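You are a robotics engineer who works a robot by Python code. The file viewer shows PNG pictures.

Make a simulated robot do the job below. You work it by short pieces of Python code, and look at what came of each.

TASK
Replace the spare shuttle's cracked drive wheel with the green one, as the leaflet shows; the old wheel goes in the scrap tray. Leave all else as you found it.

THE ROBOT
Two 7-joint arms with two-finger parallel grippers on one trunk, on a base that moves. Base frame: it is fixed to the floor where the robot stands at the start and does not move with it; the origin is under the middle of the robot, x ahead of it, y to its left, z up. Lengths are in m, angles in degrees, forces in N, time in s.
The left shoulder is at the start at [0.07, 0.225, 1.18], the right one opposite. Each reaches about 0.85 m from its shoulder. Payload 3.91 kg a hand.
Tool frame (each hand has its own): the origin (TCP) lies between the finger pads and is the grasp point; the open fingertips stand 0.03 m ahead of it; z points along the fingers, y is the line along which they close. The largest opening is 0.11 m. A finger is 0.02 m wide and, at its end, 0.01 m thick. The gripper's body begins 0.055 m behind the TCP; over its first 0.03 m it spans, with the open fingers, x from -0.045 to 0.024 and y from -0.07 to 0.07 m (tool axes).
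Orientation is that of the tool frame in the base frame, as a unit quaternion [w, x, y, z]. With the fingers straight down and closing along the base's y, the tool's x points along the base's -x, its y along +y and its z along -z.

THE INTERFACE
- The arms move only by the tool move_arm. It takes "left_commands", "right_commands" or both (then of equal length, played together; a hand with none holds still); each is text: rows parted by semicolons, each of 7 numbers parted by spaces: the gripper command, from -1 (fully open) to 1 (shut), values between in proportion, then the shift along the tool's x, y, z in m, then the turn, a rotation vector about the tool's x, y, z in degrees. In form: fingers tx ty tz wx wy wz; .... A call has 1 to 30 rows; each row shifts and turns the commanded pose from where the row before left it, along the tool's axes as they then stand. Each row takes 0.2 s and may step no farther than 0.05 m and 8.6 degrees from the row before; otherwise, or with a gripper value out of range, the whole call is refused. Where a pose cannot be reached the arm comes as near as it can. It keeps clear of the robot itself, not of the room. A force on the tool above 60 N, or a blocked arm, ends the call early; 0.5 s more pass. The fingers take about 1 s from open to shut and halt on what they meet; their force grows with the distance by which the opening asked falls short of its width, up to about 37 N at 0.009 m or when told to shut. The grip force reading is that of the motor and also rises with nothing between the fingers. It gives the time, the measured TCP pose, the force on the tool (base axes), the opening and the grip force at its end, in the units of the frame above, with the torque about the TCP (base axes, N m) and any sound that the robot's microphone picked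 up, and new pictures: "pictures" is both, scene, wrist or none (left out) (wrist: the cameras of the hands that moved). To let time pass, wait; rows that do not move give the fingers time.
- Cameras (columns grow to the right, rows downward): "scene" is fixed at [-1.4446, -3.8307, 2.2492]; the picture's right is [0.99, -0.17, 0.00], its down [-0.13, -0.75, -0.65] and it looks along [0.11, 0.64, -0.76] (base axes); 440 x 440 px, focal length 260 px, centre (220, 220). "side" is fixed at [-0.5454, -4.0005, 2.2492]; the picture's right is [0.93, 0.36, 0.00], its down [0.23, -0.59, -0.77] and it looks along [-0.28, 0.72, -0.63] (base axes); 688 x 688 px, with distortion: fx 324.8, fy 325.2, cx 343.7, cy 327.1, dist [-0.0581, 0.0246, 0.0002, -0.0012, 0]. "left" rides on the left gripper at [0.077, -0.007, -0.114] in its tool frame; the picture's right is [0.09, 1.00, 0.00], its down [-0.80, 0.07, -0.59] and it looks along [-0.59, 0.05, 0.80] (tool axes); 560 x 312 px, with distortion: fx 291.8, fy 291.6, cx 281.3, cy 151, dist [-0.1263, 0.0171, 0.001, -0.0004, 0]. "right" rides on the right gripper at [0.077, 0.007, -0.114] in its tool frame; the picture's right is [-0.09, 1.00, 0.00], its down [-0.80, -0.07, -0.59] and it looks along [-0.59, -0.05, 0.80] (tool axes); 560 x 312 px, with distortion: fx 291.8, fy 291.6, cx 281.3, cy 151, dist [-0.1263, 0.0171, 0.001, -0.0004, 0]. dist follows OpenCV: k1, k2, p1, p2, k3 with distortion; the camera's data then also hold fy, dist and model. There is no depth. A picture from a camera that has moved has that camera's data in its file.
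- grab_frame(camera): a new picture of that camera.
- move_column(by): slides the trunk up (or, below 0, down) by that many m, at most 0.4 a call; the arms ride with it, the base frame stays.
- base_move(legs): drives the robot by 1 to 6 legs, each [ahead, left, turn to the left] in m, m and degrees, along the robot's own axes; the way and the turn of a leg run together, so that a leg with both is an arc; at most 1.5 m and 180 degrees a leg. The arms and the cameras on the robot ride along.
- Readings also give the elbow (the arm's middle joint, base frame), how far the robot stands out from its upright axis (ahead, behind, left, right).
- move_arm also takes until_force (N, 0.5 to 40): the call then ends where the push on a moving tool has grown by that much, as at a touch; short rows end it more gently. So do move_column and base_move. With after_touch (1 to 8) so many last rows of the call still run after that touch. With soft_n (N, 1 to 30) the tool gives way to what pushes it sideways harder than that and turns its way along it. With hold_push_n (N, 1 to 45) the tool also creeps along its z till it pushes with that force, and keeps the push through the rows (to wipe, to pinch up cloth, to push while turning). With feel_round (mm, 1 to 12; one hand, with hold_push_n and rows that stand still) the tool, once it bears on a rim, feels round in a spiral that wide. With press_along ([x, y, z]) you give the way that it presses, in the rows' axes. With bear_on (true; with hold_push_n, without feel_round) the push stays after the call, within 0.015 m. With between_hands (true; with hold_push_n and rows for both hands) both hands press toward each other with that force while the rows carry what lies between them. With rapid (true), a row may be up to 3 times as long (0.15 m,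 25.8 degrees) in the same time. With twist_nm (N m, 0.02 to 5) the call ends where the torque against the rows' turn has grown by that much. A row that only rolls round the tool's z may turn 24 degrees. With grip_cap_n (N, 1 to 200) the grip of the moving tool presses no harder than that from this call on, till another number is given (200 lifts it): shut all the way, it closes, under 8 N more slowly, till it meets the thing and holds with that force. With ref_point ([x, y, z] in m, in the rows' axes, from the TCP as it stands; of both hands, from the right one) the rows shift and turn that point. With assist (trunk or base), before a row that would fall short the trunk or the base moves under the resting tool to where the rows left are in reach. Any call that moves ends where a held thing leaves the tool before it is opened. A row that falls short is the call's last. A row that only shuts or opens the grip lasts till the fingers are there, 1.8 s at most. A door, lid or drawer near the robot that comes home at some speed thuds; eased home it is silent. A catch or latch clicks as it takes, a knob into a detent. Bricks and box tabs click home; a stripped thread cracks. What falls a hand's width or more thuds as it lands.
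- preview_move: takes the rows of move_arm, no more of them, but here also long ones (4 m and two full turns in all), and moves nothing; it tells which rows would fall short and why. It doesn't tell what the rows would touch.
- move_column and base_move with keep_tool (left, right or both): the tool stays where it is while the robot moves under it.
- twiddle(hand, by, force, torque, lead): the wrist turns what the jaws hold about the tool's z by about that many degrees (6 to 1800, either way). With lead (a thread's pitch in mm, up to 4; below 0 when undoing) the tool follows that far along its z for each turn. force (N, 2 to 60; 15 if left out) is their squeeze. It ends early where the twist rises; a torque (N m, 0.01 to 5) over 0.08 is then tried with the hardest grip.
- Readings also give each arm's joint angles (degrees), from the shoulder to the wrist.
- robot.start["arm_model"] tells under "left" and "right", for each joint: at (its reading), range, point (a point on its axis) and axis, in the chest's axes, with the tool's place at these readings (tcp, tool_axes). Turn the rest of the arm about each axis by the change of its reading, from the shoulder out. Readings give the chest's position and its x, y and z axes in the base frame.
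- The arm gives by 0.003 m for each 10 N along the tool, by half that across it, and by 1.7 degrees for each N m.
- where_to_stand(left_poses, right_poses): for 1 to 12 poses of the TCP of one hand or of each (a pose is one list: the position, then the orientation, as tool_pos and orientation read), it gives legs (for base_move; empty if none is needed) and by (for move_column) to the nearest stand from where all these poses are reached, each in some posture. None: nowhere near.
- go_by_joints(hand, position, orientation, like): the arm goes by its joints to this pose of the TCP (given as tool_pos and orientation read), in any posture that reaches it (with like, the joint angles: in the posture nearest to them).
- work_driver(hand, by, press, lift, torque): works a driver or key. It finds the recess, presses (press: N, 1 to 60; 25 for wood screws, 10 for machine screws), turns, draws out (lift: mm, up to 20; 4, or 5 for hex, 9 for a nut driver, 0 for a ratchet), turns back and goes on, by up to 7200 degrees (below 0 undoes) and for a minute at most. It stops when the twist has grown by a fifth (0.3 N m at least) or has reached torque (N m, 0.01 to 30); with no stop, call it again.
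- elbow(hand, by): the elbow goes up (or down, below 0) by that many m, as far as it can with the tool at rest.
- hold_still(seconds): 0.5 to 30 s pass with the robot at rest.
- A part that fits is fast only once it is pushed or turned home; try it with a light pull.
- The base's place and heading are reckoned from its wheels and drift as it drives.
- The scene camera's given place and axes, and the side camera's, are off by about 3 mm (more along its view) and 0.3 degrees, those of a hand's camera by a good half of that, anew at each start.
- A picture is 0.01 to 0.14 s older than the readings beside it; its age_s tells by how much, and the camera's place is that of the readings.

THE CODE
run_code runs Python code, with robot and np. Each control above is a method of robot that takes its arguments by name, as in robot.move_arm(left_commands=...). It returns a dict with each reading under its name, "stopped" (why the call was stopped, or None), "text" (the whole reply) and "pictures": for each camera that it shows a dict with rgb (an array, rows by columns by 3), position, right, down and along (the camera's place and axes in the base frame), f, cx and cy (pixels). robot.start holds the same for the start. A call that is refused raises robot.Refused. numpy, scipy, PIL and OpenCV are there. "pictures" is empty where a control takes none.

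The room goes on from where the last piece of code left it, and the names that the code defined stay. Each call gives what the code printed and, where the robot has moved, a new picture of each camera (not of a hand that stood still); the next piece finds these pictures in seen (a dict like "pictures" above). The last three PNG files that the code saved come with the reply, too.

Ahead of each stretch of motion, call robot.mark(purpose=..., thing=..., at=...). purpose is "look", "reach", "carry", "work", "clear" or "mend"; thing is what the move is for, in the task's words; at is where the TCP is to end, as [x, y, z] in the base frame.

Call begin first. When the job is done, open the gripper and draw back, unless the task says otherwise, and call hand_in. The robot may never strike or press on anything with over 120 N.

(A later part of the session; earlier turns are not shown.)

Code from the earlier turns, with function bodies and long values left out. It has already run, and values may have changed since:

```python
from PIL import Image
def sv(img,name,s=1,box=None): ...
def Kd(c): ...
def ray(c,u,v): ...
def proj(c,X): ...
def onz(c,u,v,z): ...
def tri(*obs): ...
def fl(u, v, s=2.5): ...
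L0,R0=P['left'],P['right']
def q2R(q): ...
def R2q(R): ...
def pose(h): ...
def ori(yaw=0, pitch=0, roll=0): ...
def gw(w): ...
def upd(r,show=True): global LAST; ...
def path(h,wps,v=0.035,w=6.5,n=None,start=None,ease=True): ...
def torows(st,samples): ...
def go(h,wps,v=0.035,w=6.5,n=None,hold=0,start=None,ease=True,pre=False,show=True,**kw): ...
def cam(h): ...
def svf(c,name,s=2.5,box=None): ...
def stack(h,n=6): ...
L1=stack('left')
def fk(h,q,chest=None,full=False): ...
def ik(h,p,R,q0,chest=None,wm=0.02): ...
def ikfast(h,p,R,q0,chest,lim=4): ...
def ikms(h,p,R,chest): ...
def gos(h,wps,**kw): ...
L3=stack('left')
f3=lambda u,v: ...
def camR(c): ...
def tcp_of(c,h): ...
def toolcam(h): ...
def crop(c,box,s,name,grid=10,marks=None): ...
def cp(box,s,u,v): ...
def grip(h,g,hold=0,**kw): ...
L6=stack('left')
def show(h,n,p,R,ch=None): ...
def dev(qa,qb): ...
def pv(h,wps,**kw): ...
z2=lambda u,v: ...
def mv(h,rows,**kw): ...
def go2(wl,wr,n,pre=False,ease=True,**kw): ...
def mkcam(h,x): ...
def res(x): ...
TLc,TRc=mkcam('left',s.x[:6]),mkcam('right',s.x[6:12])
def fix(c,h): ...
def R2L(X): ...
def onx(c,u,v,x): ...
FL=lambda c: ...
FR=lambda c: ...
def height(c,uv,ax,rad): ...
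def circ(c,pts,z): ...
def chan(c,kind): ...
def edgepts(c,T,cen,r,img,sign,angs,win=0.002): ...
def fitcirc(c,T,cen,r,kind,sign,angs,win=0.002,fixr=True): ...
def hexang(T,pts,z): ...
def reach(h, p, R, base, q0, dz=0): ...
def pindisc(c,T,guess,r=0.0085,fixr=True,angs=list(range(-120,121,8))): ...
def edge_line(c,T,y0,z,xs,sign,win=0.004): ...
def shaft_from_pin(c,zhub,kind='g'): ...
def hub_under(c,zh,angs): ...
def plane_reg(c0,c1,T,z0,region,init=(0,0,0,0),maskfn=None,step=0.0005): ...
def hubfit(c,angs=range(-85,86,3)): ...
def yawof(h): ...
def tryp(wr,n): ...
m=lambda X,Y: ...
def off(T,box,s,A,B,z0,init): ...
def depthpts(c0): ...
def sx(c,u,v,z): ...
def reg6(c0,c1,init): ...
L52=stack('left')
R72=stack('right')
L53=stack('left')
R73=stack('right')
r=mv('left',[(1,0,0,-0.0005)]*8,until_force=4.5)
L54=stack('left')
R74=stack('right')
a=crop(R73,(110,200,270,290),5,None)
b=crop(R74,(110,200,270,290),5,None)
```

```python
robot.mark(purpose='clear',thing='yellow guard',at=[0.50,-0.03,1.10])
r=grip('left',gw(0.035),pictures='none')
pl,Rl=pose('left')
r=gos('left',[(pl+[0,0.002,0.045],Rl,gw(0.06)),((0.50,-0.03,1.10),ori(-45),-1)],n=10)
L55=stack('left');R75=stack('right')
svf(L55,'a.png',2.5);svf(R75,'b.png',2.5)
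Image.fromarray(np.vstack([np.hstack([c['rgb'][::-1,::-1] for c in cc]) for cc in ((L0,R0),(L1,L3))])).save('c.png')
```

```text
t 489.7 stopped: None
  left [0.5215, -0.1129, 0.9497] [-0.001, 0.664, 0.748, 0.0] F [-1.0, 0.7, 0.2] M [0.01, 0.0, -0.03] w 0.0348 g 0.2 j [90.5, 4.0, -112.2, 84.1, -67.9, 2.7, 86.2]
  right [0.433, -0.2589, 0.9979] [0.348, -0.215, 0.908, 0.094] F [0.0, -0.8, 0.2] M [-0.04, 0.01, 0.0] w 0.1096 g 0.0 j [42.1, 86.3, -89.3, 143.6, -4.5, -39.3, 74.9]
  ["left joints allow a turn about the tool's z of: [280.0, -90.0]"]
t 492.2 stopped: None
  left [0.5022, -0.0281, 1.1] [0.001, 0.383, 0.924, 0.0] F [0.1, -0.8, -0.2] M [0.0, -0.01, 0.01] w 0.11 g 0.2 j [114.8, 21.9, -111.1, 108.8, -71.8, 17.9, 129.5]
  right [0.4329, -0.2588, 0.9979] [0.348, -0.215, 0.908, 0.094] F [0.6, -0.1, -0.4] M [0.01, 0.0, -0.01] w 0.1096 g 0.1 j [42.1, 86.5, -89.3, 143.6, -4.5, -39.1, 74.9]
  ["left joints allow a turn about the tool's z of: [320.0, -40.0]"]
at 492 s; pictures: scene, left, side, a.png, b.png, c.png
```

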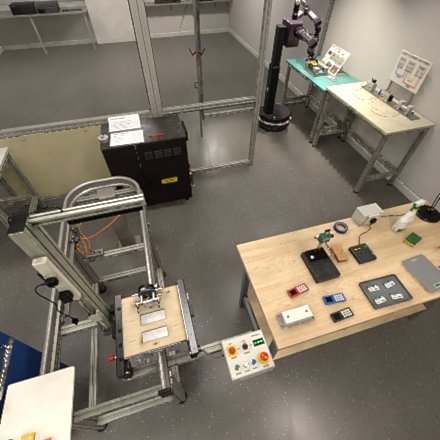

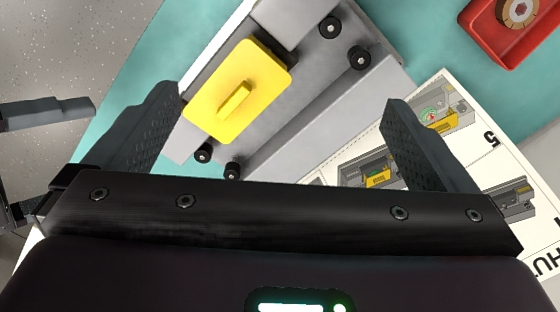

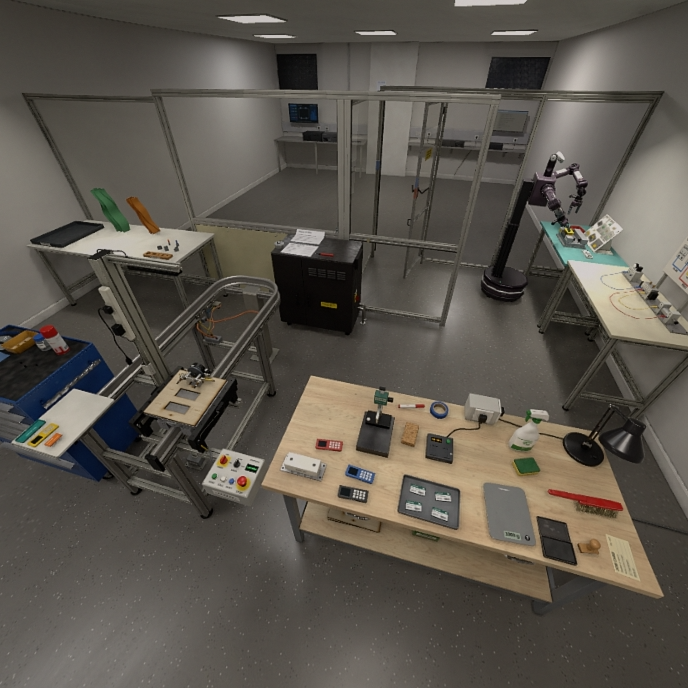

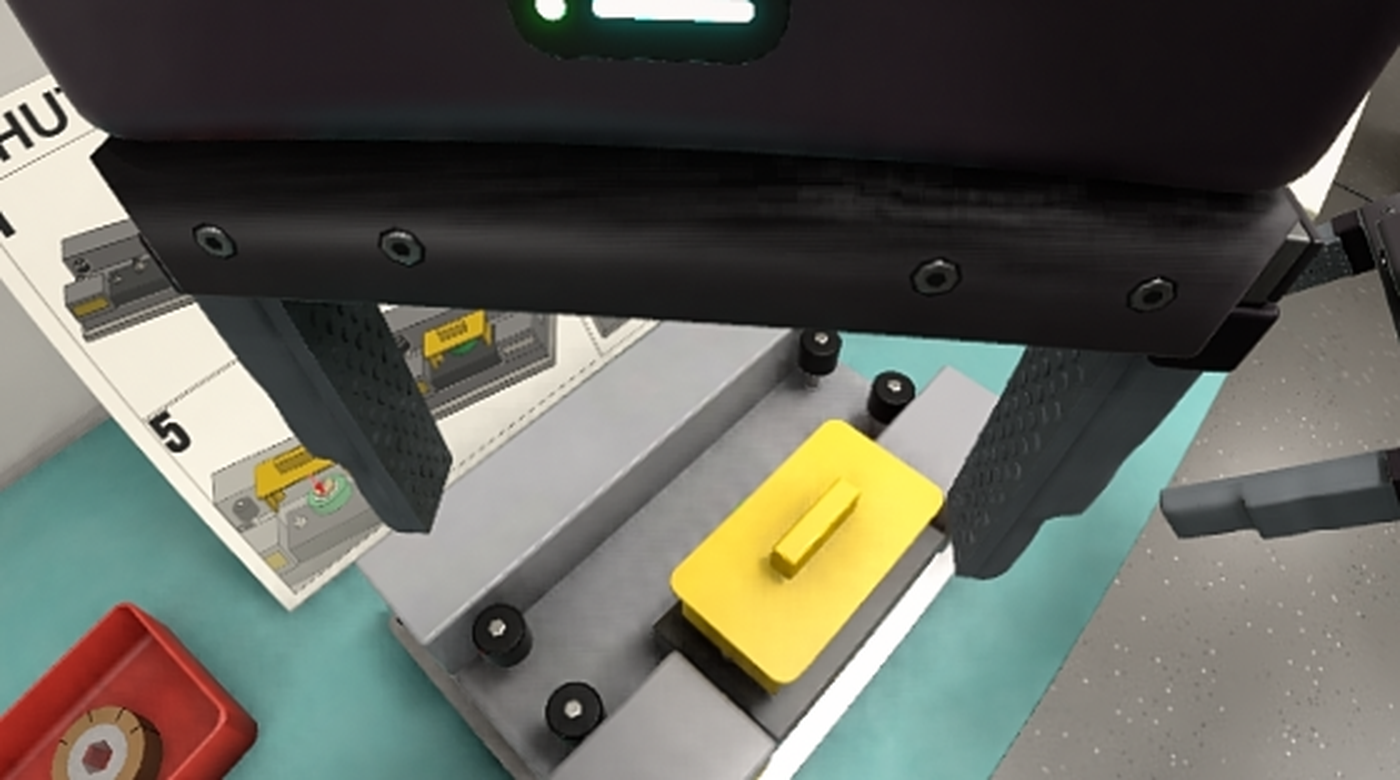

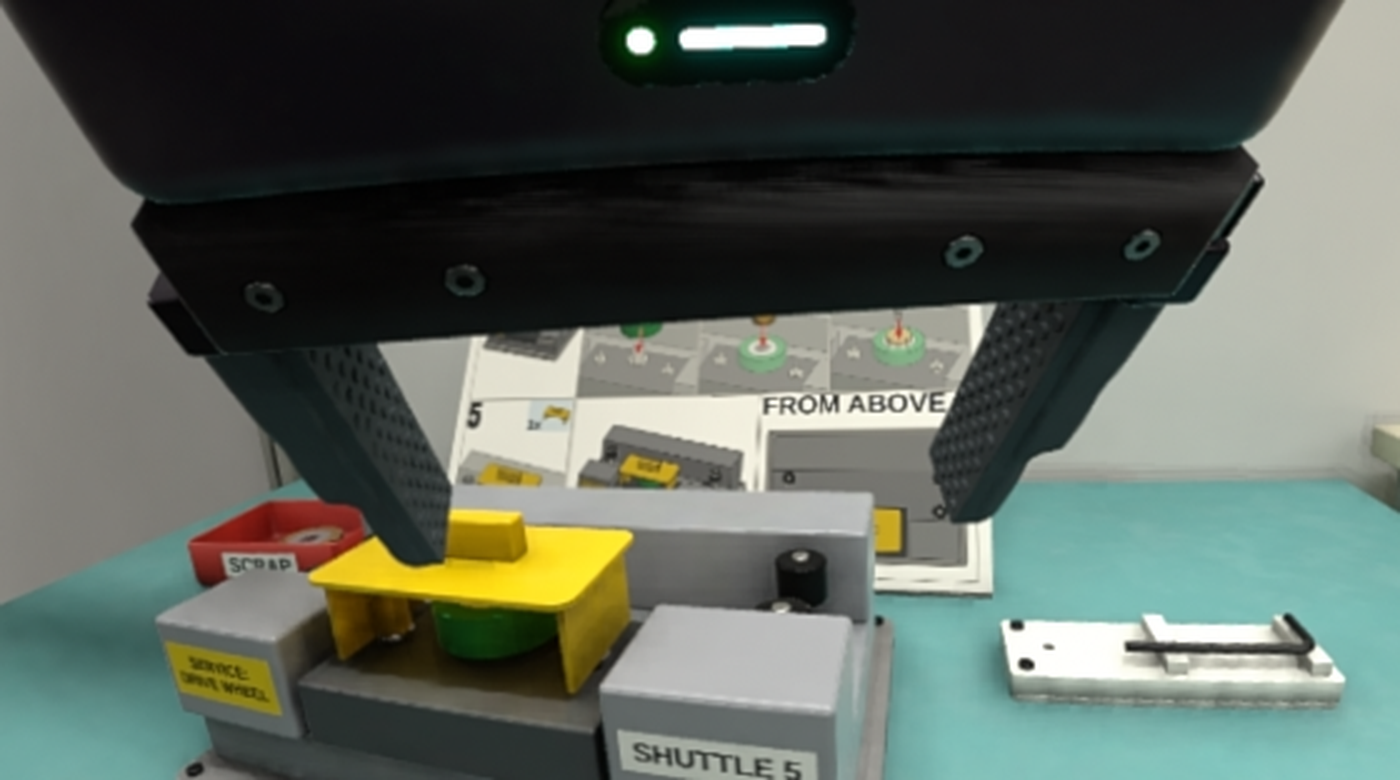

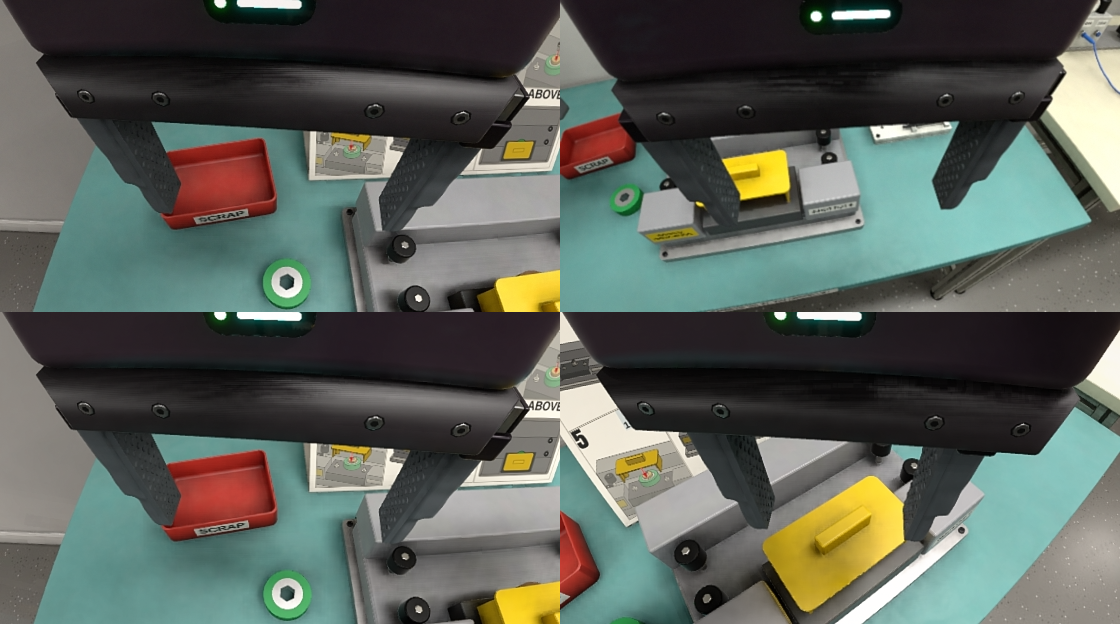

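Request:
hand_in()

```text
Handed in.
```

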